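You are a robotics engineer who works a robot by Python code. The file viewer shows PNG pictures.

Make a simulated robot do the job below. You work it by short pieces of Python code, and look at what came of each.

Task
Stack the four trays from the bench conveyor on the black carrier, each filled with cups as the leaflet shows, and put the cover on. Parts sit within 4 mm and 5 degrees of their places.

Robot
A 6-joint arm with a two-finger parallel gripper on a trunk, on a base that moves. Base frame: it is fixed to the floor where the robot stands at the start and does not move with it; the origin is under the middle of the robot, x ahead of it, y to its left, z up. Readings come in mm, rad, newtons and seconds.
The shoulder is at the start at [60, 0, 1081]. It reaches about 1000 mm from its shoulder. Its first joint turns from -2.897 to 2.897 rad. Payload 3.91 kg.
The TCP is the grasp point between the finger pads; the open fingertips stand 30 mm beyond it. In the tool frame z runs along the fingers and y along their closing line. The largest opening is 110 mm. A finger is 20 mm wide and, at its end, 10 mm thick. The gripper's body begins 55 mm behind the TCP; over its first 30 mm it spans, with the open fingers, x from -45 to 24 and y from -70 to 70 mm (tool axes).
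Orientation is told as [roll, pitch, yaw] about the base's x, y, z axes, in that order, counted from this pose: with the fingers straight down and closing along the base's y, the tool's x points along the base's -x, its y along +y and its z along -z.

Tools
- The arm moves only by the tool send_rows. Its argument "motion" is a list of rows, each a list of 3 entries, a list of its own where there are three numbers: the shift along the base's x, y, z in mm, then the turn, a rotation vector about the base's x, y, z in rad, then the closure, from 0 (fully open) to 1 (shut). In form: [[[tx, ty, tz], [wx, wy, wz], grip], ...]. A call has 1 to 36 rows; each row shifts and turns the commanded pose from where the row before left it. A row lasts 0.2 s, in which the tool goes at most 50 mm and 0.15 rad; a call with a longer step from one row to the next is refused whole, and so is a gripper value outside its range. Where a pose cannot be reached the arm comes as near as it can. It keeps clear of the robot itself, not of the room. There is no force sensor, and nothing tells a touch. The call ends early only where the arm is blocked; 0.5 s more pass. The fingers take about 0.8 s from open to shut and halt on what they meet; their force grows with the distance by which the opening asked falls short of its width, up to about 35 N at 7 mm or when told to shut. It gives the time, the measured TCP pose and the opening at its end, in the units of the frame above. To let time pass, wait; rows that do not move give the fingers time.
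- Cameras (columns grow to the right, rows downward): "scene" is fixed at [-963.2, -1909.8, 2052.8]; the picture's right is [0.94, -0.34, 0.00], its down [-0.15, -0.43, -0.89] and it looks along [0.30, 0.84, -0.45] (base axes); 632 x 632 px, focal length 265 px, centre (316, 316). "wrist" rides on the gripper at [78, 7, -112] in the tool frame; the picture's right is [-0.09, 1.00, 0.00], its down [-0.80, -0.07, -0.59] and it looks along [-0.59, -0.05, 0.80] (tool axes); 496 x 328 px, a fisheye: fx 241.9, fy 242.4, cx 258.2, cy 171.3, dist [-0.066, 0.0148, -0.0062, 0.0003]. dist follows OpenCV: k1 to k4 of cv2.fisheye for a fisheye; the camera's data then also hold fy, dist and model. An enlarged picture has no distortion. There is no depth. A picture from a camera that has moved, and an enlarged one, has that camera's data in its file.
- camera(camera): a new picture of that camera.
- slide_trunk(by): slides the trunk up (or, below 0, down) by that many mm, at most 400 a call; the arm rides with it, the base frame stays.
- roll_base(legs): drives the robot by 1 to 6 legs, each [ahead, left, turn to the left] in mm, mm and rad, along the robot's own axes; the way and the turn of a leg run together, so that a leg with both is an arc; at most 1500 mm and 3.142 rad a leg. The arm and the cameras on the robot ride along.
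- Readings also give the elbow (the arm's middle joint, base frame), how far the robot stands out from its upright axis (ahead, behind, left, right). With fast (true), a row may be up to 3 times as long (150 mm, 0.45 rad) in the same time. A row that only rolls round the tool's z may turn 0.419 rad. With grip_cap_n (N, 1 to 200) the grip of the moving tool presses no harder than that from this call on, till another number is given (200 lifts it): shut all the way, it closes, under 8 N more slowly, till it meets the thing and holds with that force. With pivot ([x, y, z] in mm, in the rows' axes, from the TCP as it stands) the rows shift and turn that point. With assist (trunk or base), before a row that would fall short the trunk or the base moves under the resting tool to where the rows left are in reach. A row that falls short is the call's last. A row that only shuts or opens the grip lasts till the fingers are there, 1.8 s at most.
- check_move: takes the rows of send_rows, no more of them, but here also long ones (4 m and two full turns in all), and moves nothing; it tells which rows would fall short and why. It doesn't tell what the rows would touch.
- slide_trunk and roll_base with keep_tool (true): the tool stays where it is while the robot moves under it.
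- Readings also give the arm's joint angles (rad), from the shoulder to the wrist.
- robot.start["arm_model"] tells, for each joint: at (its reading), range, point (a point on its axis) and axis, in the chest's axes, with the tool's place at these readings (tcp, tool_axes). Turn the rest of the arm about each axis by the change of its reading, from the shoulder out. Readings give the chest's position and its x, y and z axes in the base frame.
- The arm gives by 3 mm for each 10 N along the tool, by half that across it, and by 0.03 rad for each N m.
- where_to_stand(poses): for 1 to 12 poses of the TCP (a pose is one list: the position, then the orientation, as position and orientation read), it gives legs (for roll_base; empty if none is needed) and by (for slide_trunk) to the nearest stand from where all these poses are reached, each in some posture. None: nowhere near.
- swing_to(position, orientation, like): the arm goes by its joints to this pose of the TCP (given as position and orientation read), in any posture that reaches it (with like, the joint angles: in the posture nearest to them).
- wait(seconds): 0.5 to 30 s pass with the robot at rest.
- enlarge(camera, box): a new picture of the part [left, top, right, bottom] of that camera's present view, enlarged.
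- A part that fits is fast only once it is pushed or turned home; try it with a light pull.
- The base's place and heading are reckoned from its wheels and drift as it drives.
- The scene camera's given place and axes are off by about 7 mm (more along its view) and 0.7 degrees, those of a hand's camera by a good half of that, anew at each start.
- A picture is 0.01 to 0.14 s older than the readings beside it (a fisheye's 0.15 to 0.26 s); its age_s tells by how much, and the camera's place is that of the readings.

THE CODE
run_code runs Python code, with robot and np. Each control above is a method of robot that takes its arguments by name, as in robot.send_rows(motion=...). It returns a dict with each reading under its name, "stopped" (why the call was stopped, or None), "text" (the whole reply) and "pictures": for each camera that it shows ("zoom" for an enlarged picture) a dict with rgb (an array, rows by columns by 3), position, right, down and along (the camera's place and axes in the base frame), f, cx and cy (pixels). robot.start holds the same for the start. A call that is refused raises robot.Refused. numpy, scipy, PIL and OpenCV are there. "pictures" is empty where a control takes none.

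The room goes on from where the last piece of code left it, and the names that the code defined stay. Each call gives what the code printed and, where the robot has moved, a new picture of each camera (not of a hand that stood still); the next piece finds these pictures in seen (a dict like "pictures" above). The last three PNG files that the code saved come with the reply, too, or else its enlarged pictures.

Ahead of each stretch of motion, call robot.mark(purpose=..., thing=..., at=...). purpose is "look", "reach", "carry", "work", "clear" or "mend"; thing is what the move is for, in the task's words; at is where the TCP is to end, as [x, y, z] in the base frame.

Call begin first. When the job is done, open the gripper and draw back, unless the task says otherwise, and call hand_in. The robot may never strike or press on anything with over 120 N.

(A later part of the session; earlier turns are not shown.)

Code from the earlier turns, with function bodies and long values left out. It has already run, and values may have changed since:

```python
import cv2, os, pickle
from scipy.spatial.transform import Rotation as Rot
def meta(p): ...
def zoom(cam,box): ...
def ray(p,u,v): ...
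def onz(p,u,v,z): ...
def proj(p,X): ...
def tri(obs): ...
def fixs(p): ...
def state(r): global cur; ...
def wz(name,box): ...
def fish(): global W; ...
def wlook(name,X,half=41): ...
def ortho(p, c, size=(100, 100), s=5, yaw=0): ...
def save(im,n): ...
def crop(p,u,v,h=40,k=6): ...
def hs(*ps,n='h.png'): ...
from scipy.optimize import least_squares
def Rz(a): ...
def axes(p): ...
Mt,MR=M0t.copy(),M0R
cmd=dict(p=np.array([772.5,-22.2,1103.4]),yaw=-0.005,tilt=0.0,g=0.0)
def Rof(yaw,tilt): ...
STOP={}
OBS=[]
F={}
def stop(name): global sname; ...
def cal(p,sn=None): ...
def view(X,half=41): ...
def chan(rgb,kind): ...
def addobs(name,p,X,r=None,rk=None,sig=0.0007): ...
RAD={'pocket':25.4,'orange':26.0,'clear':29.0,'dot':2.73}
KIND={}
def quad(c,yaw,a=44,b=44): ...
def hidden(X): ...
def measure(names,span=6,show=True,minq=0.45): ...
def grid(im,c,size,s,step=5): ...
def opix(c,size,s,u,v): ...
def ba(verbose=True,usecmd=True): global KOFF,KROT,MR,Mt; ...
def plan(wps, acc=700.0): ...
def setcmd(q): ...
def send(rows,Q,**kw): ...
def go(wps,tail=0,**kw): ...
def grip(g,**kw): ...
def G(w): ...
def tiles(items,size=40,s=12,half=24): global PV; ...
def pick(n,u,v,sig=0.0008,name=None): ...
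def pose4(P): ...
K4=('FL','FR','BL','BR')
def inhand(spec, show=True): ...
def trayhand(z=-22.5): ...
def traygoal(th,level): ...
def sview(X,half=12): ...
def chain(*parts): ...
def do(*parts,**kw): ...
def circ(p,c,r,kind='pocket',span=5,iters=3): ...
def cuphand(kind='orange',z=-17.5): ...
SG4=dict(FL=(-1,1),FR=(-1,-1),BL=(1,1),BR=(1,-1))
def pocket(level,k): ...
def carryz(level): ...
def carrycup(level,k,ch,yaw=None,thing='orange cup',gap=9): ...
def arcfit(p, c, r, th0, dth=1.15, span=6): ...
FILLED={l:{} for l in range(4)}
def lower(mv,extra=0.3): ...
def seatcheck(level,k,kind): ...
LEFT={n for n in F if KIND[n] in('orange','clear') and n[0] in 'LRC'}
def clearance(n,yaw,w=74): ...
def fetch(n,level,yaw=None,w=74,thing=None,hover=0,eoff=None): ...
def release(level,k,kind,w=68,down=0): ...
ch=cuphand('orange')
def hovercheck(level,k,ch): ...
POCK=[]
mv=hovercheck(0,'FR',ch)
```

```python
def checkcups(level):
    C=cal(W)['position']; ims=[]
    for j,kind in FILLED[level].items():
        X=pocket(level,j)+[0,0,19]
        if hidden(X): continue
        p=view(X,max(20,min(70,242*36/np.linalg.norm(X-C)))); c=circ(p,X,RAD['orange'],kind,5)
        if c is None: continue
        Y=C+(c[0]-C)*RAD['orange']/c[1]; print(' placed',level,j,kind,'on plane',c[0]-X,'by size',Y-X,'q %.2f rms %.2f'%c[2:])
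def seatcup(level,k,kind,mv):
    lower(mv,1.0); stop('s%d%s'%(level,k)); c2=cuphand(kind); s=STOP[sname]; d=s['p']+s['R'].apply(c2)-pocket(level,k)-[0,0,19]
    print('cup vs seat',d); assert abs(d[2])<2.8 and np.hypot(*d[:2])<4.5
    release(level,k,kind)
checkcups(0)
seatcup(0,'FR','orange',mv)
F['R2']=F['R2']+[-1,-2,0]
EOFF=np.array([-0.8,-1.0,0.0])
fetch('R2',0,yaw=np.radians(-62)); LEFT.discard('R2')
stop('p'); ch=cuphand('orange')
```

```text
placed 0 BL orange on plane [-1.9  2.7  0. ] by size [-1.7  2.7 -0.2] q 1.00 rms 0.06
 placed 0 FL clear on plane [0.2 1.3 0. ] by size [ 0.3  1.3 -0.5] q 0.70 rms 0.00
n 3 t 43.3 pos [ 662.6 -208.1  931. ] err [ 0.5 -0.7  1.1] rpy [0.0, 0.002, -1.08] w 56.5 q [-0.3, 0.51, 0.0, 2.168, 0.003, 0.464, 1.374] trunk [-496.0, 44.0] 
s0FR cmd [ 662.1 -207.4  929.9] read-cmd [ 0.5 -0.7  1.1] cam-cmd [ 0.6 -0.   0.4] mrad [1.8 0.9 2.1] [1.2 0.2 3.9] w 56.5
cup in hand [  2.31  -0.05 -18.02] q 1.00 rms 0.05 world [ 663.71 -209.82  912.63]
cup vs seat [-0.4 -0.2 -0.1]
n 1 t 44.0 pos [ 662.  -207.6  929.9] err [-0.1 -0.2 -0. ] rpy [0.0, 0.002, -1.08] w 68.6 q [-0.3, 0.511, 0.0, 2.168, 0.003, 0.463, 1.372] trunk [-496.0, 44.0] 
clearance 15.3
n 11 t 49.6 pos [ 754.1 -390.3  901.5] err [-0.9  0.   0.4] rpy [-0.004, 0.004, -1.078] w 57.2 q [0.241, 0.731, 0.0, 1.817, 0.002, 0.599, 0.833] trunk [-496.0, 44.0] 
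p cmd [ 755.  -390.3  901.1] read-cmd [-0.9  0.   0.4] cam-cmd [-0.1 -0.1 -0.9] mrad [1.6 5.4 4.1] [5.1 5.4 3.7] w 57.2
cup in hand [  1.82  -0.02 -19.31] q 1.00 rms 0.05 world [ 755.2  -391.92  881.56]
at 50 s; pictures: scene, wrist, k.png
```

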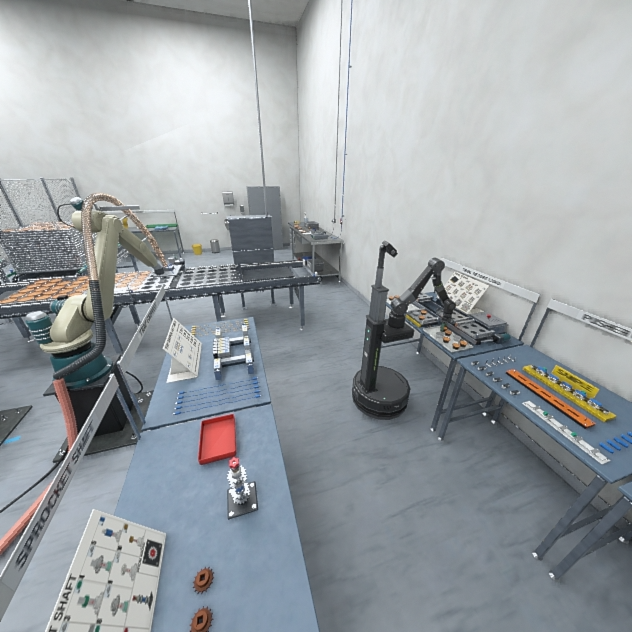

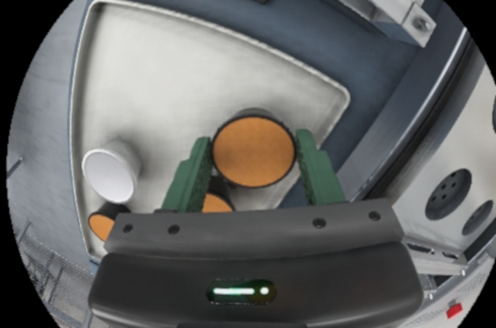

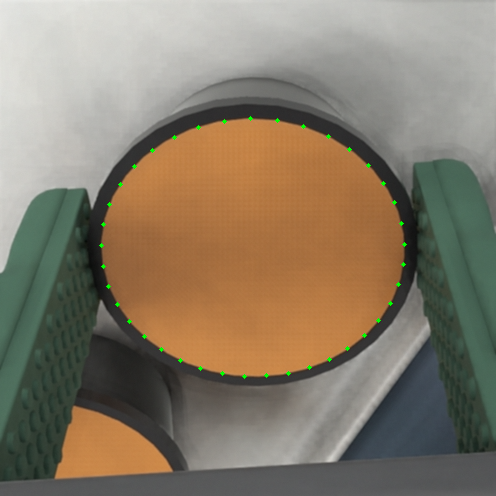

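```python
def fixclear():
    for o in OBS:
        if o['rk']=='clear': o['rk']='orange'; o['sig']=0.001
measure(['CR1','T3FL','T3BL','R4'],show=False,minq=0.45); fixclear()
EOFF=np.array([-0.2,0.0,0.0])
seat=carrycup(0,'BR',ch)
stop('q'); mv=hovercheck(0,'BR',ch); checkcups(0)
```

```text
CR1 [ 651.4 -456.7  884.2] d [2.9 0.3 0. ] r 25.94 q 0.72 rms 0.00 
n 9 t 52.5 pos [ 750.9 -212.9  951.5] err [ 0.5 -1.8 -0.6] rpy [-0.004, 0.004, -1.078] w 57.2 q [-0.216, 0.565, 0.0, 1.909, 0.005, 0.672, 1.286] trunk [-496.0, 44.0] 
q cmd [ 750.4 -211.1  952.1] read-cmd [ 0.5 -1.8 -0.6] cam-cmd [-0.2 -3.1 -0.6] mrad [1.6 5.4 4.1] [3.4 3.7 4.7] w 57.2
target pocket [ 752.3 -215.1  893.7] vs map [ 1.3 -2.4  0. ] q 1.00 offset [  1.    0.  -19.4] track [ 0.1 -2.5 -0.6]
 placed 0 BL orange on plane [0.5 0.4 0. ] by size [0.3 0.3 0.6] q 1.00 rms 0.04
 placed 0 FR orange on plane [ 0.8 -1.4  0. ] by size [ 0.9 -1.3  0.2] q 1.00 rms 0.03
at 52 s; pictures: scene, wrist, p.png
```

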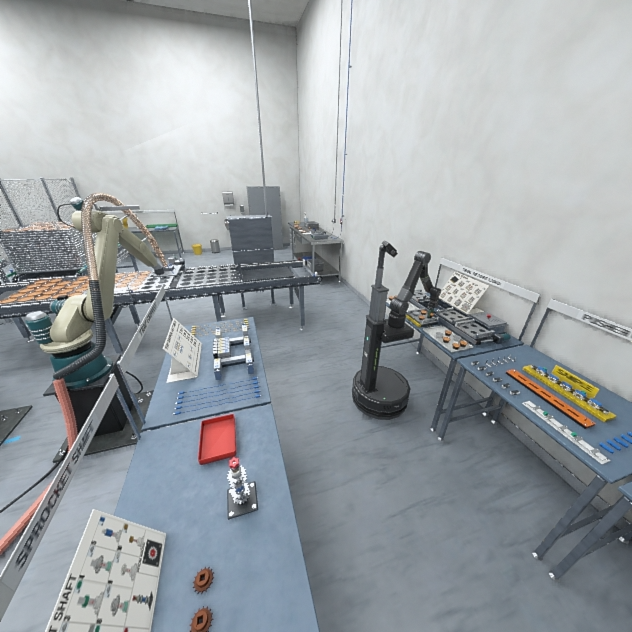

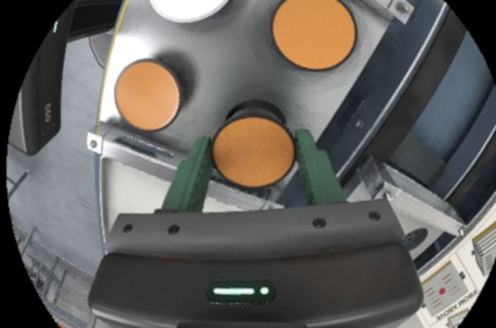

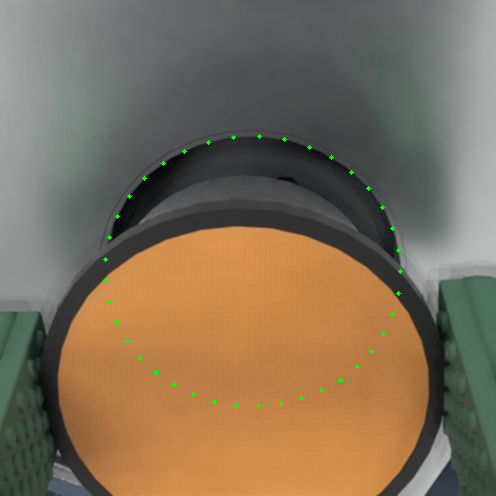

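```python
_hc=hovercheck
def hovercheck(level,k,ch):
    m=_hc(level,k,ch); s=STOP[sname]; e=s['p']-s['pk']; off=m-0.5*e
    return np.r_[0.65*off[:2],m[2]]
mv=np.array([0.65,0,mv[2]])
seatcup(0,'BR','orange',mv)
ALLSTOP={}
def ba2(**kw):
    used={o['s'] for o in OBS}; rest={k:STOP.pop(k) for k in list(STOP) if k not in used}
    try: return ba(**kw)
    finally: STOP.update(rest); RAD['clear']=RAD['orange']
sd=ba2()
def traypose(t):
    ks=[k for k in K4 if any(o['f']==t+k for o in OBS)]
    f=lambda x:np.concatenate([(x[:2]+Rz(x[2]).apply([43.5*SG4[k][0],43.5*SG4[k][1],0])[:2]-F[t+k][:2]) for k in ks])
    s=least_squares(f,[*F[t+ks[0]][:2],-0.036]); z=np.mean([F[t+k][2] for k in ks])
    print(t,ks,s.x[:2],'yaw %.4f z %.1f res %.2f'%(s.x[2],z,abs(f(s.x)).max())); return np.r_[s.x[:2],z],s.x[2]
for t in('T1','T3','T4'): traypose(t)
print(pose4({k:F['P'+k] for k in K4}))
```

```text
n 3 t 53.5 pos [ 751.  -212.1  932.3] err [-0.1 -1.   0.9] rpy [-0.004, 0.003, -1.078] w 57.2 q [-0.215, 0.613, 0.0, 1.915, 0.005, 0.616, 1.285] trunk [-496.0, 44.0] 
s0BR cmd [ 751.1 -211.1  931.4] read-cmd [-0.1 -1.   0.9] cam-cmd [ 0.1 -2.5  1.2] mrad [0.8 4.9 4.1] [2.8 4.7 4.6] w 57.2
cup in hand [  1.84  -0.03 -19.31] q 1.00 rms 0.05 world [ 751.85 -214.44  913.12]
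cup vs seat [ 0.8 -1.7  0.4]
n 1 t 54.6 pos [ 751.5 -212.5  932.3] err [ 0.4 -1.4  0.9] rpy [-0.004, 0.004, -1.078] w 68.1 q [-0.216, 0.614, 0.0, 1.915, 0.005, 0.616, 1.286] trunk [-496.0, 44.0] 
mount [-4.6  2.6  2.1  5.   1.5  5.3] sd [0.5 0.3 0.7 0.8 1.4 1.5] cmd off [-1.2  0.2  0.1  1.2  2.8  1.5] rad {'orange': np.float64(26.55), 'pocket': np.float64(25.26)} rms 0.28 0.94 0.41
  d [936.9 -53.4 995.9] -cmd [-2.1  1.1 -2. ] [-0.5  3.9  4.2] sd [0.4 0.3 0.3]
  g [653.8  35.9 945. ] -cmd [-2.1  0.4 -0. ] [ 0.4  4.4 -1.4] sd [0.4 0.4 0.4]
  n [ 654.3 -389.1  901.2] -cmd [-1.2 -0.3  0. ] [4.8 1.2 2. ] sd [0.5 0.5 0.4]
  p [ 754.3 -390.3  901.3] -cmd [-0.7 -0.   0.2] [3.1 5.4 3.8] sd [0.5 0.5 0.5]
T1 ['FL', 'FR', 'BR'] [947.6 188.4] yaw -0.0398 z 924.0 res 0.42
T3 ['FL', 'FR', 'BR'] [ 934.5 -295.3] yaw -0.0141 z 924.1 res 0.29
T4 ['FL', 'FR', 'BL', 'BR'] [ 921.  -539.7] yaw -0.0358 z 924.0 res 0.25
(array([ 708.6, -168.4,  879. ]), np.float64(-0.0352), np.float64(169.59), np.float64(197.0))
at 55 s; pictures: scene, wrist, k.png
```

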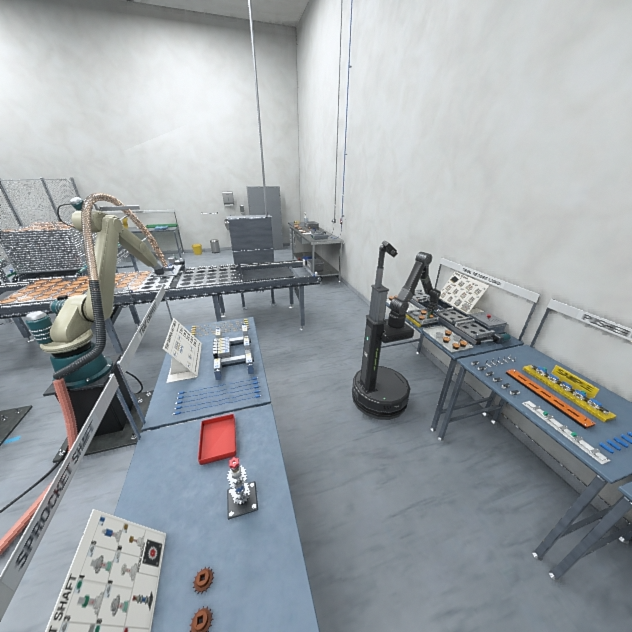

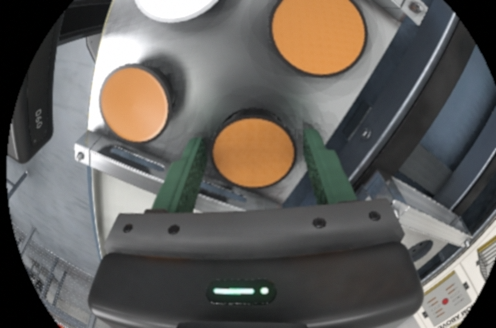

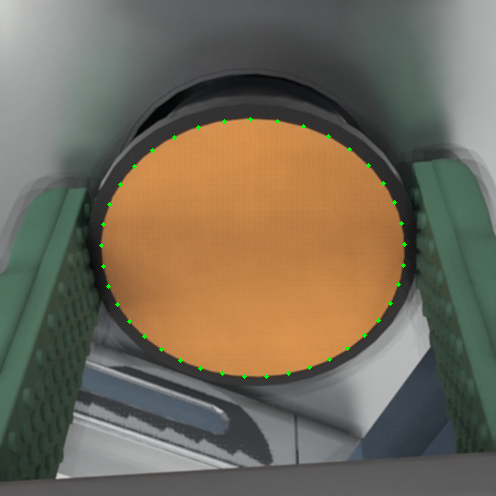

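```python
CC=np.array([709.2,-168.1,879.6]); CY=-0.0353; STK={0:(CC[:2].copy(),CY)}
def totray(t,level,sign=-1):
    c,y=traypose(t); tg=np.array([c[0]+0.8,c[1]-0.2,944.6]); p0=cmd['p']; H=max(CC[2]+37*level+44+30+18,1008)
    robot.mark(purpose='reach',thing='tray',at=tg.round().tolist())
    do([dict(p=[p0[0],p0[1],H],v=160,b=26),dict(p=[tg[0],tg[1],H],yaw=y+sign*np.pi/4,g=G(95),v=230,b=28),dict(p=tg+[0,0,20],v=130,b=0.1),dict(p=tg,v=55)],grip_cap_n=200)
def trayhand(z=-22.5,show=True):
    o=inhand({'near':([-61.5,0,z],RAD['pocket'],'pocket'),'yp':([0,61.5,z],RAD['pocket'],'pocket'),'ym':([0,-61.5,z],RAD['pocket'],'pocket')},show)
    h=61.52*RAD['pocket']/25.11
    nom={'near':np.array([-h,0,0]),'yp':np.array([0,h,0]),'ym':np.array([0,-h,0])}; dots={}
    for n in o:
        d=circ(o[n]['ph'],o[n]['X']-[0,0,11],2.7,'dot',1.5)
        if d is not None and d[2]>0.75: dots[n]=d[0]
    u=lambda X:(X-Mt)/np.linalg.norm(X-Mt)
    def res(x):
        R=Rot.from_rotvec(x[3:]/1e3); r=[]
        for n in o:
            P=x[:3]+R.apply(nom[n]); r+=list((u(P)-u(o[n]['X']))/(0.0008 if o[n]['q']>0.45 else 0.004))
            if n in dots: r+=list((u(x[:3]+R.apply(nom[n]-[0,0,11]))-u(dots[n]))/0.0004)
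        return np.r_[r,x[3:5]/6]
    s=least_squares(res,[0,0,z,0,0,0],loss='soft_l1')
    with np.printoptions(precision=2): print('tray in hand',s.x,'dots',list(dots),'rms',res(s.x).std().round(2))
    return s.x
totray('T1',0)
stop('r'); th=trayhand(-21)
```

```text
T1 ['FL', 'FR', 'BR'] [947.6 188.4] yaw -0.0398 z 924.0 res 0.42
n 17 t 58.3 pos [948.7 190.2 943.7] err [ 0.3  2.  -0.9] rpy [-0.003, 0.004, -0.825] w 94.9 q [-0.721, 1.159, 0.0, 0.693, 0.005, 1.29, 1.539] trunk [-496.0, 44.0] 
r cmd [948.4 188.2 944.6] read-cmd [ 0.3  2.  -0.9] cam-cmd [ 1.   0.9 -0.9] mrad [0.9 4.9 0.2] [3.5 3.3 1.4] w 94.9
near on plane [-63.51  -0.31 -21.  ] by size [-62.98  -0.58 -24.7 ] q 0.86 rms 0.13
yp on plane [ -4.16  59.74 -21.  ] by size [ -1.52  61.41 -25.52] q 0.82 rms 0.05
ym on plane [ -3.93 -59.87 -21.  ] by size [ -1.03 -62.42 -25.96] q 0.81 rms 0.05
tray in hand [ -1.29  -0.45 -25.69   1.41   4.44   2.95] dots ['near'] rms 0.72
at 58 s; pictures: scene, wrist, h.png
```

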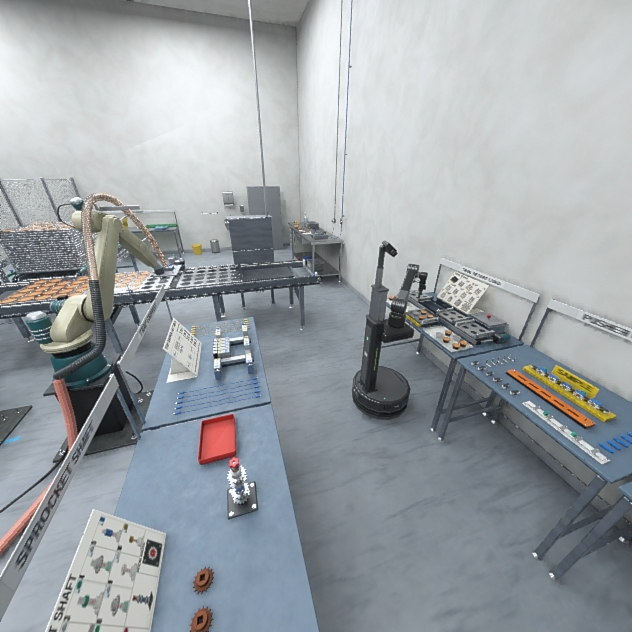

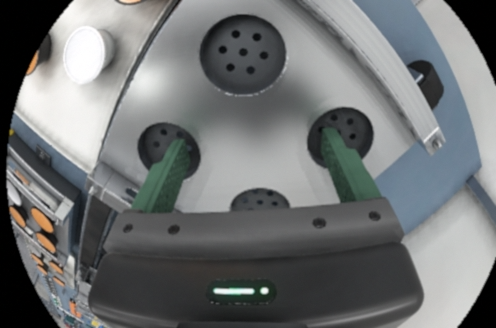

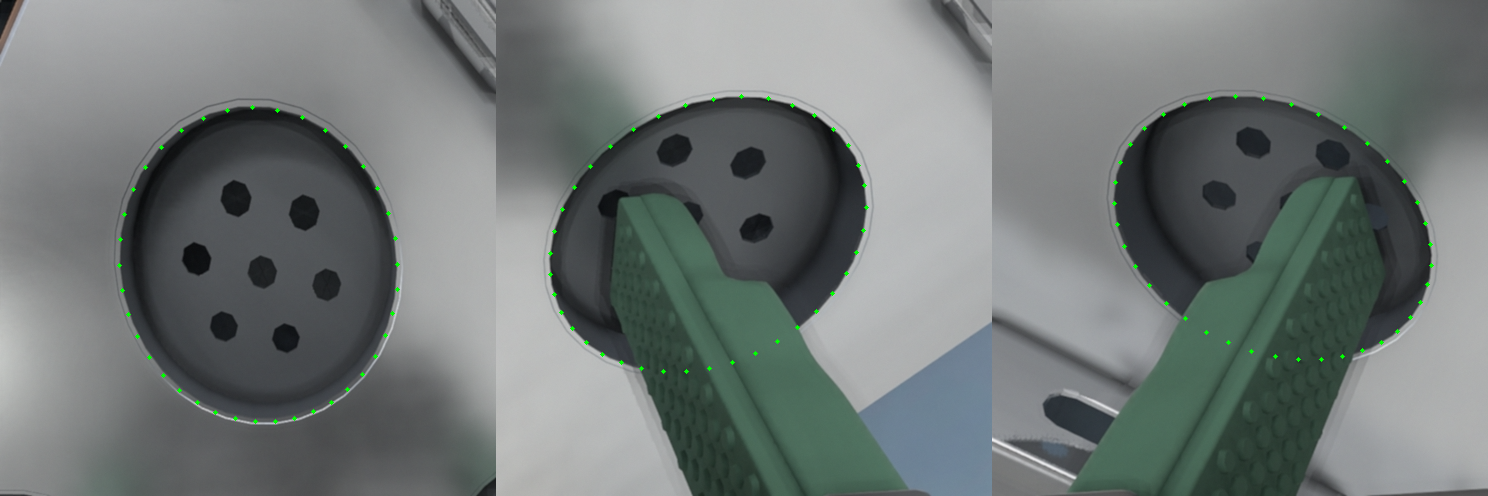

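```python
C=cal(W)['position']
for n in('CL2','L2','R3','R4','R6','T3FR','T3FL'):
    X=F[n]
    if hidden(X): print(n,'hidden'); continue
    k=KIND[n]; p=view(X,max(20,min(70,242*36/np.linalg.norm(X-C)))); c=circ(p,X,RAD[k],k,10)
    if c is None: continue
    print(n,'plane',c[0]-X,'size',C+(c[0]-C)*RAD[k]/c[1]-X,'q %.2f'%c[2])
am=robot.start['arm_model']
def fk(r):
    q=np.array(r['joint angles'])-am['at']; P=np.array(am['tcp'],float); R=Rot.identity()
    for i in range(6,-1,-1):
        if i==2: continue
        Ri=Rot.from_rotvec(np.array(am['axis'][i])*q[i]); P=am['point'][i]+Ri.apply(P-am['point'][i]); R=Ri*R
    return np.array(r['chest position'])+np.array(r['chest axes']).T@P
print(cur['text']); print('fk',fk(cur))
sv=sview([948,188,930],16); save(sv['rgb'],'s.png')
```

```text
CL2 plane [4.2 4.7 0. ] size [ 1.9  2.8 -3.4] q 0.68
L2 hidden
R3 plane [ 5.2 24.4  0. ] size [-0.   1.  -5.9] q 0.48
R4 plane [0.3 7.9 0. ] size [-11.3 -28.3  -8. ] q 0.22
R6 plane [ 4.8 15.4  0. ] size [ -61.5 -340.9  -71.4] q 0.32
T3FR hidden
T3FL hidden
t: 58.3
position: [948.7, 190.2, 943.7]
orientation: [-0.003, 0.004, -0.825]
grip_width: 94.9
joint angles: [-0.721, 1.159, 0.0, 0.693, 0.005, 1.29, 1.539]
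elbow: [654.1, 14.7, 1297.6]
joints allow a turn about the tool's z of: [1.396, -4.538]
trunk travel left (down, up): [-496.0, 44.0]
robot x, y, heading: [314.8, -225.0, -0.004]
stands out: [692.0, 280.0, 521.0, 280.0]
chest position: [314.9, -225.3, 1080.6]
chest axes: [[1.0, -0.005, -0.0014], [0.005, 1.0, -0.0016], [0.0014, 0.0016, 1.0]]
fk [948.7 188.3 944.6]
at 58 s; pictures: s.png
```

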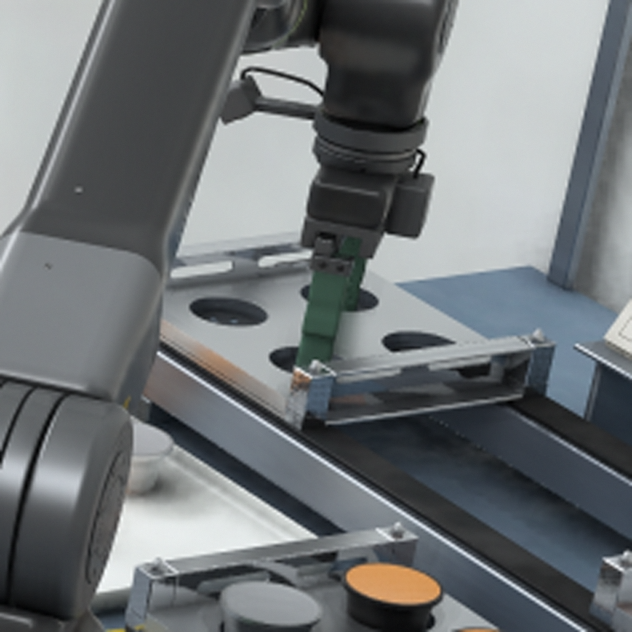

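```python
print(W['age_s'])
state(robot.wait(seconds=0.5)); print(cur['t'],cur['position'],cur['joint angles'],fk(cur))
stop('r2'); th=trayhand(-24,show=False)
```

```text
0.203
58.8 [948.7, 190.2, 943.7] [-0.721, 1.159, 0.0, 0.693, 0.005, 1.288, 1.539] [949.1 188.6 944.5]
r2 cmd [948.4 188.2 944.6] read-cmd [ 0.3  2.  -0.9] cam-cmd [ 1.   0.9 -0.9] mrad [2.3 3.4 0.2] [3.9 2.9 1.1] w 94.9
near on plane [-62.01  -1.51 -24.  ] by size [-62.7   -1.14 -19.45] q 0.85 rms 0.14
yp on plane [  0.89  62.21 -24.  ] by size [ -1.29  60.84 -20.41] q 0.82 rms 0.05
ym on plane [  1.35 -64.76 -24.  ] by size [ -0.8  -62.85 -20.47] q 0.81 rms 0.06
tray in hand [ -1.01  -0.99 -20.5   -0.14   4.86   3.58] dots ['near'] rms 0.76
at 59 s; pictures: scene, wrist, 224_zoom.png, 225_zoom.png, 226_zoom.png
```

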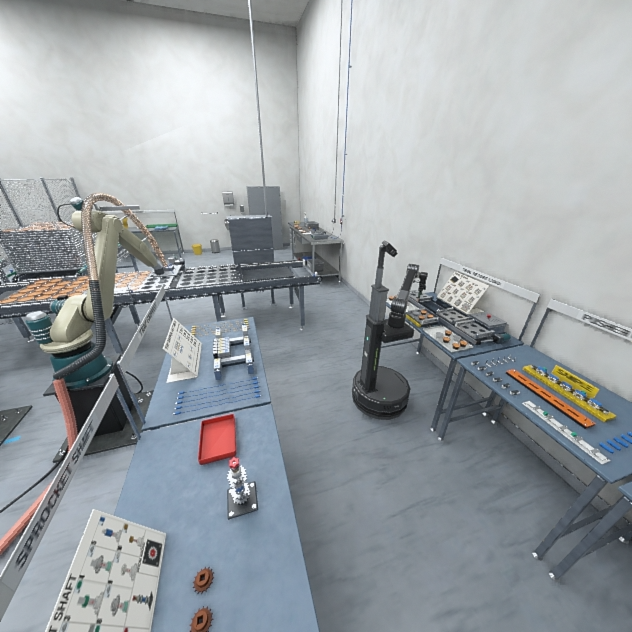

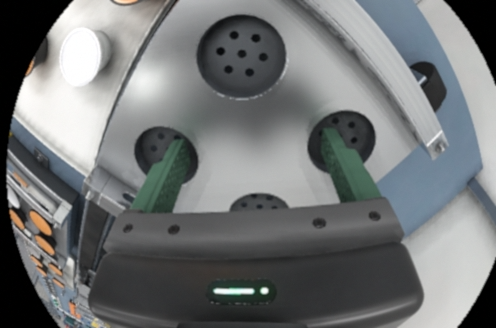

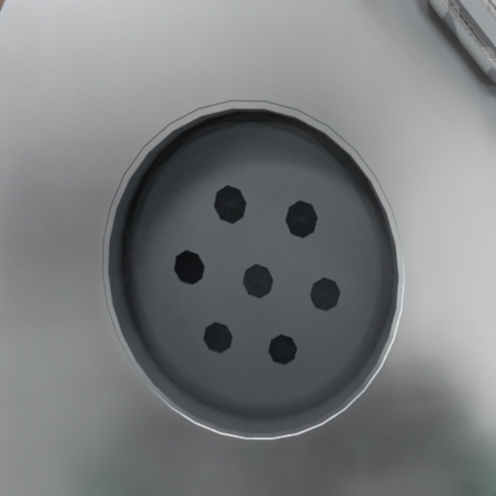

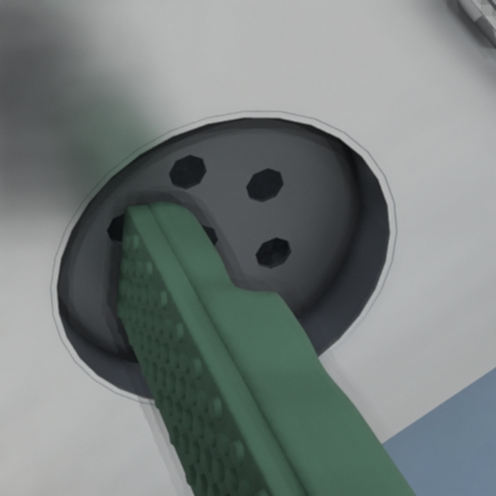

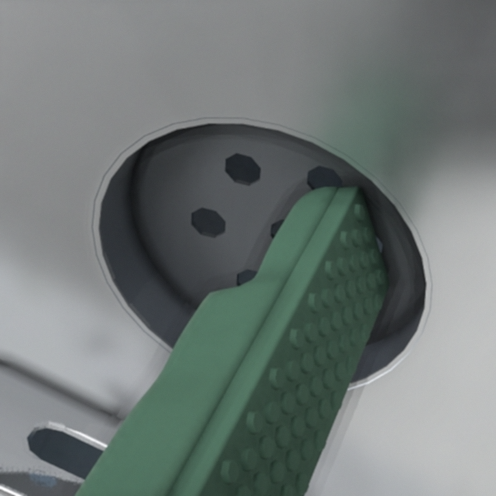

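```python
measure(['T1FR','T1FL','T1BL','CL2','R3'],show=False,minq=0.6); fixclear()
for o in OBS:
    if o['s']=='r2' and o['f']=='T1FL': o['sig']=0.0012
OBS[:]=[o for o in OBS if not(o['s']=='r2' and o['f'] in('T1FRd','T1BLd'))]
for n in('T1FRd','T1BLd'):
    if not any(o['f']==n for o in OBS): F.pop(n,None)
robot.mark(purpose='reach',thing='tray',at=cmd['p'].round().tolist())
grip(1.0,grip_cap_n=200)
stop('r3'); th=trayhand(-20.5)
# compare joint-based position with the readings at the earlier stops
logs={'a':[-0.627,0.422,0,1.545,0,1.176,0.627],'b':[-0.405,0.82,0,1.161,0.002,1.159,1.227],'c':[-0.412,0.902,0,1.225,0.002,1.014,1.225],'d':[-0.415,0.829,0,1.196,0.002,1.119,1.227],
'e':[-0.375,0.562,0,2.028,0.002,0.557,1.187],'f':[-0.38,0.609,0,2.033,-0.005,0.503,1.197],'g':[-0.923,0.593,0,1.892,0.009,0.658,1.731],'h':[-0.92,0.703,0,1.908,-0.002,0.532,1.735],
'i':[-0.422,0.599,0,1.855,-0.003,0.689,1.237],'j':[-0.433,0.639,0,1.871,-0.005,0.634,1.25],'k':[-0.787,0.806,0,1.639,-0.002,0.698,1.602],'l':[-0.557,0.471,0,2.101,-0.002,0.572,1.372],'m':[-0.557,0.539,0,2.103,-0.002,0.503,1.372],
'n':[0.318,0.639,0,2.08,0.009,0.426,0.749],'o':[-0.3,0.445,0,2.155,0.003,0.545,1.374],'s0FR':[-0.3,0.51,0,2.168,0.003,0.464,1.374],'p':[0.241,0.731,0,1.817,0.002,0.599,0.833],'q':[-0.216,0.565,0,1.909,0.005,0.672,1.286],'s0BR':[-0.215,0.613,0,1.915,0.005,0.616,1.285],'r2':[-0.721,1.159,0,0.693,0.005,1.288,1.539]}
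for k,q in logs.items():
    P=fk({'joint angles':q,'chest position':[315,-225.4,1080.4],'chest axes':[[1,-0.005,-0.001],[0.005,1,-0.001],[0.001,0.001,1]]}); s=STOP[k]
    print(k,'fk-cmd',P-s['pk'],'fk-read',P-(s['pr']+s['pc'])/2)
```

```text
T1FR [902.3 148.3 924. ] d [0.1 1.7 0. ] r 25.06 q 0.80 rms 0.04 
T1FL [905.6 234.9 924. ] d [-0.2  1.2  0. ] r 25.32 q 0.91 rms 0.15 
T1BL [995.4 231.3 919.3] d [-5.  -2.1  0. ] r 25.93 q 0.82 rms 0.04 
CL2 [775.2 157.2 883.2] d [-0.8  1.2  0. ] r 26.35 q 0.69 rms 0.00 
R3 [ 740.6 -456.7  883.2] d [0.6 5.5 0. ] r 27.11 q 0.45 rms 0.17 REJ
n 1 t 60.1 pos [948.9 190.1 943.2] err [ 0.5  1.9 -1.4] rpy [-0.001, 0.002, -0.825] w 73.2 q [-0.723, 1.159, 0.0, 0.693, 0.003, 1.288, 1.541] trunk [-496.0, 44.0] 
r3 cmd [948.4 188.2 944.6] read-cmd [ 0.5  1.9 -1.4] cam-cmd [0.4 0.8 0.1] mrad [0.8 2.1 0.2] [1.4 2.  1.2] w 73.2
near on plane [-61.29   0.08 -20.5 ] by size [-61.48   0.16 -19.35] q 0.88 rms 0.14
yp on plane [  0.3   61.84 -20.5 ] by size [  0.32  61.85 -20.52] q 0.62 rms 0.05
ym on plane [  0.14 -61.81 -20.5 ] by size [  0.13 -61.81 -20.49] q 0.62 rms 0.06
tray in hand [  0.24   0.   -20.46   0.02   2.82  -1.3 ] dots ['near', 'yp', 'ym'] rms 0.69
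a fk-cmd [-0.2  0.9 -0.4] fk-read [-0.2  1.  -0.5]
b fk-cmd [-0.5  0.1  0.7] fk-read [-0.2 -1.1  1. ]
c fk-cmd [-1.3  0.4  2.6] fk-read [-0.   0.3  0.9]
d fk-cmd [-3.2  1.5  1.8] fk-read [-0.1  0.3  1.3]
e fk-cmd [-2.  -0.7  0.6] fk-read [-0.4  0.3 -0.3]
f fk-cmd [-2.  -0.7  1.4] fk-read [-0.8  1.8 -0.2]
g fk-cmd [-1.1 -0.4 -1.2] fk-read [ 0.7 -0.7 -0.9]
h fk-cmd [ 0.2 -1.4 -0.7] fk-read [ 0.9  0.  -0.1]
i fk-cmd [ 1.3 -1.7 -0.9] fk-read [-0.4  0.7  0.9]
j fk-cmd [-0.  -0.4  0.6] fk-read [0.3 0.1 1. ]
k fk-cmd [0.5 0.8 0.2] fk-read [-0.1 -0.7  0.4]
l fk-cmd [-1.3 -1.3  0.5] fk-read [ 0.2  0.5 -0. ]
m fk-cmd [-0.5 -0.8  2. ] fk-read [-0.3 -0.7 -0.3]
n fk-cmd [-1.   0.6  0.2] fk-read [0.6 1.9 0.2]
o fk-cmd [-0.6  1.  -0.1] fk-read [0.7 0.4 0.2]
s0FR fk-cmd [1.  0.9 0.7] fk-read [ 0.5  1.3 -0. ]
p fk-cmd [-0.3  1.3  1.4] fk-read [0.2 1.4 1.6]
q fk-cmd [-0.5 -0.9 -0.6] fk-read [-0.6  1.5 -0. ]
s0BR fk-cmd [ 0.6 -1.   1.2] fk-read [0.5 0.7 0.1]
r2 fk-cmd [0.7 0.4 0.3] fk-read [ 0.1 -1.1  1.2]
at 60 s; pictures: scene, wrist, h.png
```

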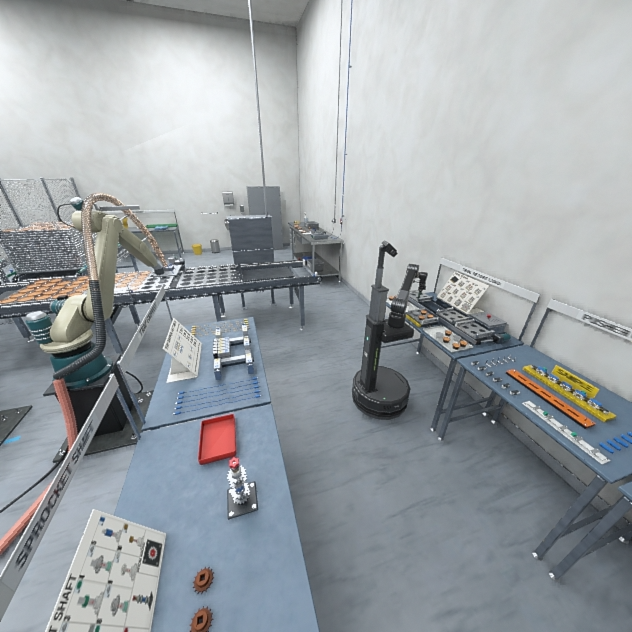

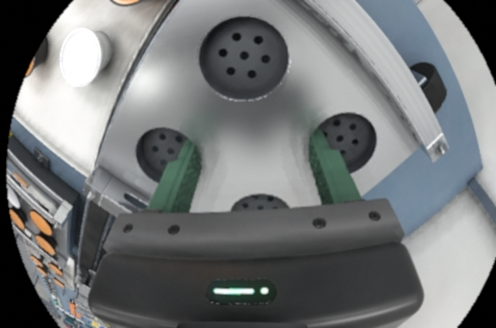

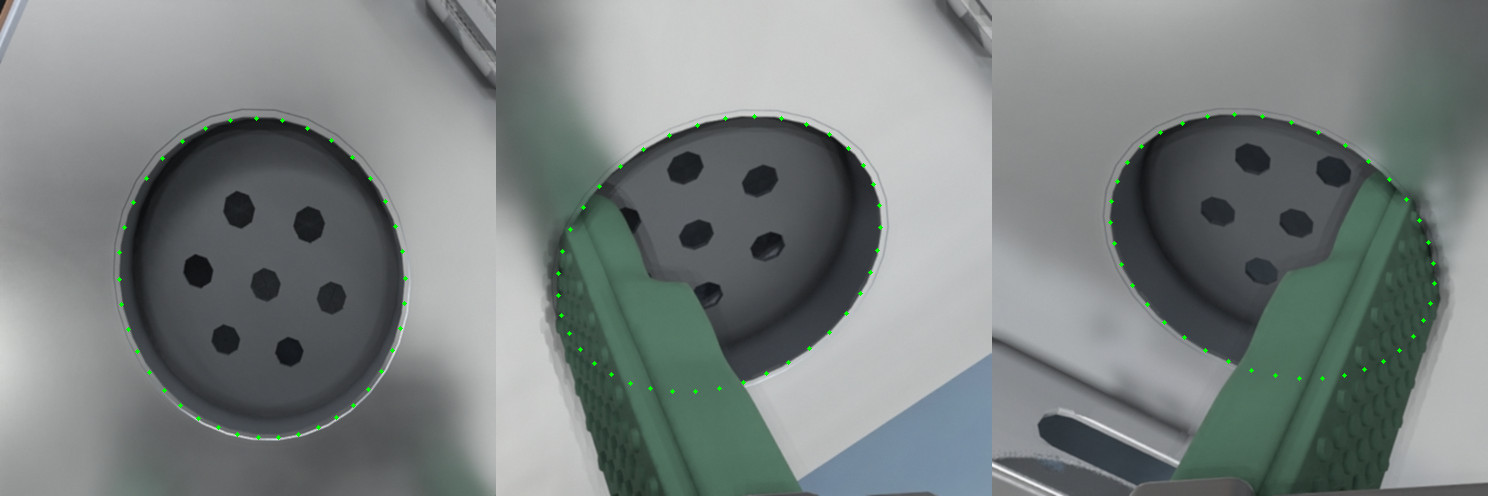

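```python
_stop=stop
def stop(name,settle=False):
    if settle: state(robot.wait(seconds=0.5))
    _stop(name); s=STOP[name]
    P=fk({'joint angles':cur['joint angles'],'chest position':[315,-225.4,1080.4],'chest axes':[[1,-0.005,-0.001],[0.005,1,-0.001],[0.001,0.001,1]]})-[0.1,0.4,0.3]
    s['pf']=P; s['p']=0.25*s['pr']+0.25*s['pc']+0.5*P; print('   fk-cmd',P-s['pk'],'best',s['p'])
def carrytray(th,level,sign=-1,thing='tray'):
    yaw=CY+sign*np.pi/4-th[5]/1e3; gp=CC+[0,0,14+37*level]-Rz(yaw).apply(th[:3])
    robot.mark(purpose='carry',thing=thing,at=gp.round().tolist())
    p0=cmd['p']; H=max(1010,gp[2]+7+28)
    go([dict(p=[p0[0],p0[1],965],v=80,b=0.1),dict(p=[p0[0],p0[1],H+4],v=150,b=22),dict(p=[gp[0]+0.5,gp[1]+0.3,H],yaw=yaw,v=200,b=20),dict(p=gp+[0.5,0.3,13],v=60)])
    return gp,yaw
gp,gy=carrytray(th,1,thing='second tray')
stop('t',True); th=trayhand(-20.5,show=False)
s=STOP['t']; print('tray centre now',s['p']+s['R'].apply(th[:3]),'goal',CC+[0,0,51],'yaw err',s['R'].as_rotvec()[2]+th[5]/1e3+np.pi/4-CY)
sv=sview(CC+[0,0,50],20); save(sv['rgb'],'s.png')
```

```text
n 18 t 64.2 pos [ 710.3 -167.5  962.5] err [ 0.8  0.1 -1.6] rpy [0.0, 0.003, -0.815] w 73.2 q [-0.368, 0.483, 0.0, 2.002, 0.005, 0.656, 1.176] trunk [-496.0, 44.0] 
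t cmd [ 709.5 -167.6  964.1] read-cmd [ 0.9 -0.3 -1.6] cam-cmd [ 0.6 -0.3 -0.7] mrad [2.2 2.1 4.4] [3.7 2.5 4.5] w 73.2
   fk-cmd [ 0.7 -0.6 -0.8] best [ 710.2 -168.1  963.1]
near on plane [-61.3   0.1 -20.5] by size [-61.48   0.18 -19.33] q 0.87 rms 0.13
yp on plane [  0.28  61.83 -20.5 ] by size [  0.34  61.86 -20.59] q 0.62 rms 0.04
ym on plane [  0.11 -61.85 -20.5 ] by size [  0.19 -61.92 -20.63] q 0.59 rms 0.04
tray in hand [  0.32   0.   -20.55  -0.91   5.21  -1.92] dots ['yp', 'ym'] rms 0.58
tray centre now [ 710.4 -168.3  942.5] goal [ 709.2 -168.1  930.6] yaw err 0.003805821722872471
at 65 s; pictures: scene, wrist, s.png
```

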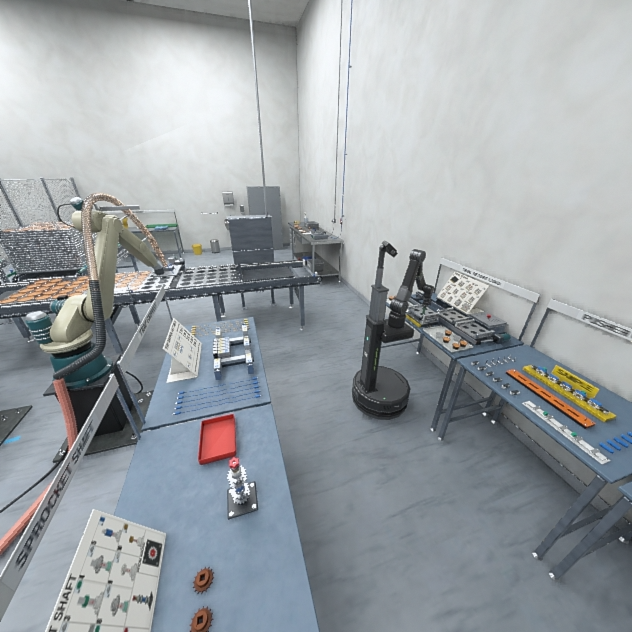

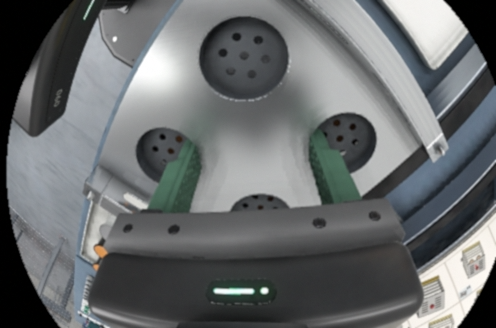

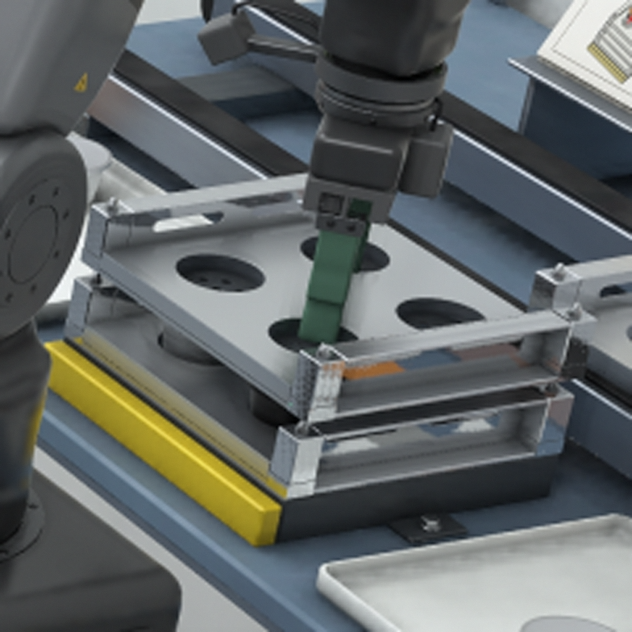

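```python
for n,(a,b) in dict(FR=((303,427),(327,350)),BR=((553,389),(575,313)),FL=((95,279),(113,204))).items():
    A=onz(sv,*a,CC[2]+37+4);B=onz(sv,*b,942.5+23+4); d=B-A; print(n,A,B,'across',d@[0.72,-0.69,0],'along',d@[0.69,0.72,0])
a=sview(CC+[-87,-95,55],7); b=sview(CC+[82,-101,55],7)
save(np.hstack([a['rgb'],b['rgb']]),'s.png')
for p,X in((a,CC+[-87,-95,41]),(b,CC+[82,-101,41])): print(proj(p,[X,X+[0,0,49]]), p['f']/np.linalg.norm(X-p['position']))
```

```text
FR [ 618.5 -267.8  920.6] [ 622.8 -269.2  969.5] across 4.090746240216951 along 1.9096421593614168
BR [ 783.2 -279.   920.6] [ 785.3 -279.8  969.5] across 2.0382028977127264 along 0.8734430679740263
FL [625.5 -71.3 920.6] [629.9 -70.2 969.5] across 2.410815687160878 along 3.845860133466119
[[318.2 343.7]
 [334.4 265.7]] 1.6631512694927955
[[314.3 332.1]
 [332.6 255.2]] 1.5976261562298844
at 65 s; pictures: s.png
```

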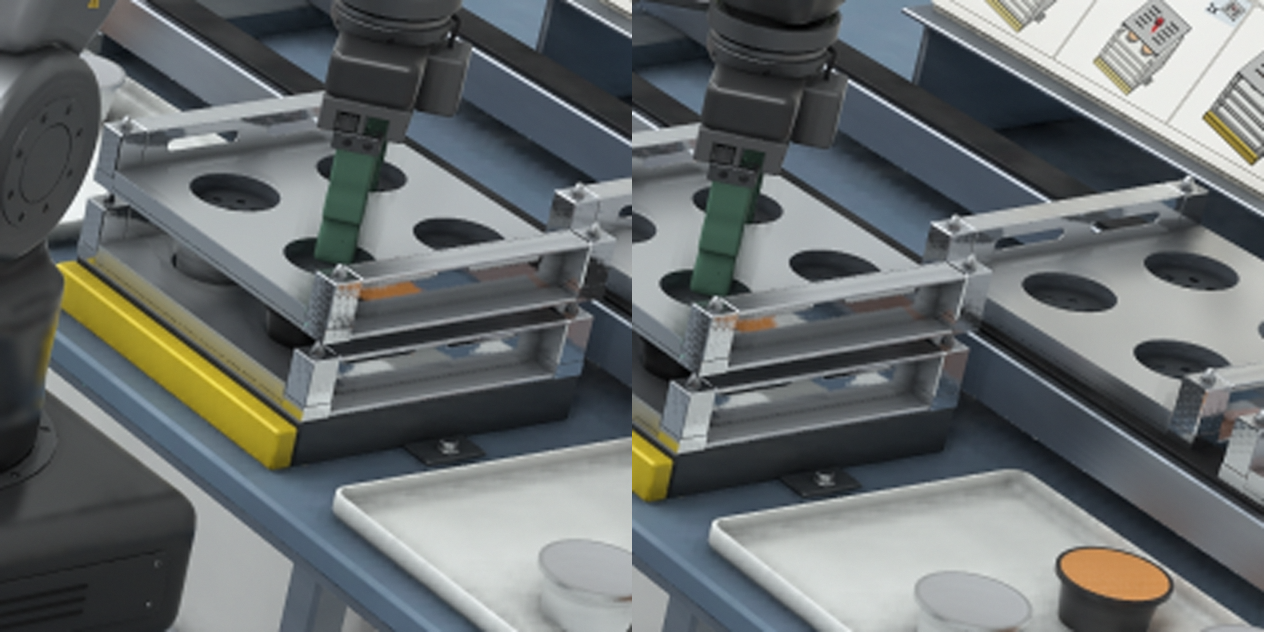

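```python
def sideview(p,X,w=50,h=120,s=8):
    # upright plane through X, facing the scene camera
    d=X-p['position']; d[2]=0; d/=np.linalg.norm(d); ac=np.array([d[1],-d[0],0])
    a=(np.arange(w*s)-w*s/2+0.5)/s; z=(h*s/2-0.5-np.arange(h*s))/s; Z,A=np.meshgrid(z,a,indexing='ij')
    P=X+A[...,None]*ac+Z[...,None]*[0,0,1]; uv=proj(p,P.reshape(-1,3)).astype(np.float32)
    im=cv2.remap(p['rgb'],uv[:,0].reshape(Z.shape),uv[:,1].reshape(Z.shape),cv2.INTER_CUBIC)
    for k in range(0,w*s,5*s):
        for y in range(0,h*s,40): cv2.line(im,(k,y),(k,y+3),(255,0,0),1)
    return im,ac
def corners(z,h=120):
    ims=[]
    for d in([-81,101],[-87,-95],[82,-101]):
        X=CC+[d[0],d[1],z]; p=sview(X,20); im,ac=sideview(p,X+[-3.5,-4,0],60,h); ims.append(im)
    save(np.hstack(ims),'s.png'); print(ac)
corners(40)
```

```text
[ 0.7 -0.7  0. ]
at 65 s; pictures: s.png
```

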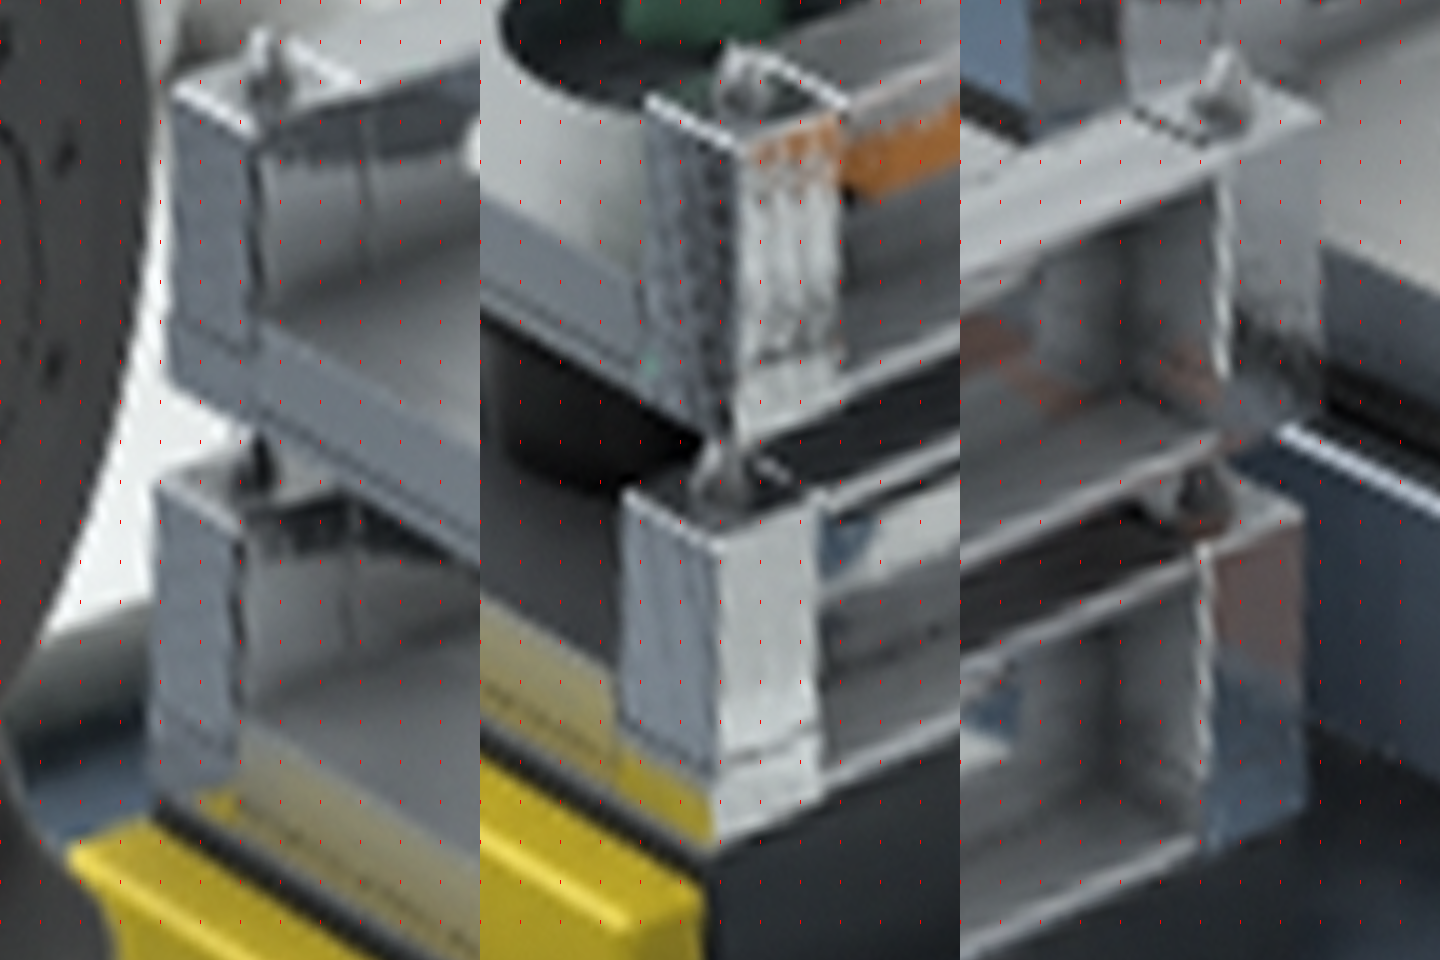

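```python
p0=cmd['p']+[-1.7,0.7,0]
go([dict(p=[p0[0],p0[1],960.5],yaw=cmd['yaw']-0.002,v=25,b=2),dict(p=[p0[0],p0[1],gp[2]-1.5],v=25)])
stop('u',True); th2=trayhand(-20.5,show=False)
s=STOP['u']; print('tray centre now',s['p']+s['R'].apply(th2[:3]),'goal',CC+[0,0,51],'yaw err',s['R'].as_rotvec()[2]+th2[5]/1e3+np.pi/4-CY)
corners(35)
```

```text
n 4 t 65.7 pos [ 707.7 -166.4  951.3] err [-0.1  0.5  1.7] rpy [-0.001, 0.003, -0.819] w 73.2 q [-0.374, 0.511, 0.0, 2.016, 0.005, 0.616, 1.185] trunk [-496.0, 44.0] 
u cmd [ 707.8 -166.9  949.6] read-cmd [-0.1  0.5  1.7] cam-cmd [-0.8 -0.4  3.3] mrad [1.5 2.8 2.4] [2.6 1.5 3.7] w 73.2
   fk-cmd [ 0.  -0.1  1.9] best [ 707.6 -167.   951.8]
near on plane [-61.29   0.12 -20.5 ] by size [-61.48   0.2  -19.34] q 0.88 rms 0.14
yp on plane [  0.31  61.83 -20.5 ] by size [  0.32  61.84 -20.52] q 0.62 rms 0.04
ym on plane [  0.14 -61.85 -20.5 ] by size [  0.19 -61.89 -20.58] q 0.59 rms 0.04
tray in hand [  0.28  -0.01 -20.49  -0.39   1.55  -1.45] dots ['near', 'yp', 'ym'] rms 0.65
tray centre now [ 707.8 -167.1  931.3] goal [ 709.2 -168.1  930.6] yaw err 0.0008902962974117745
[ 0.7 -0.7  0. ]
at 66 s; pictures: scene, wrist, s.png
```

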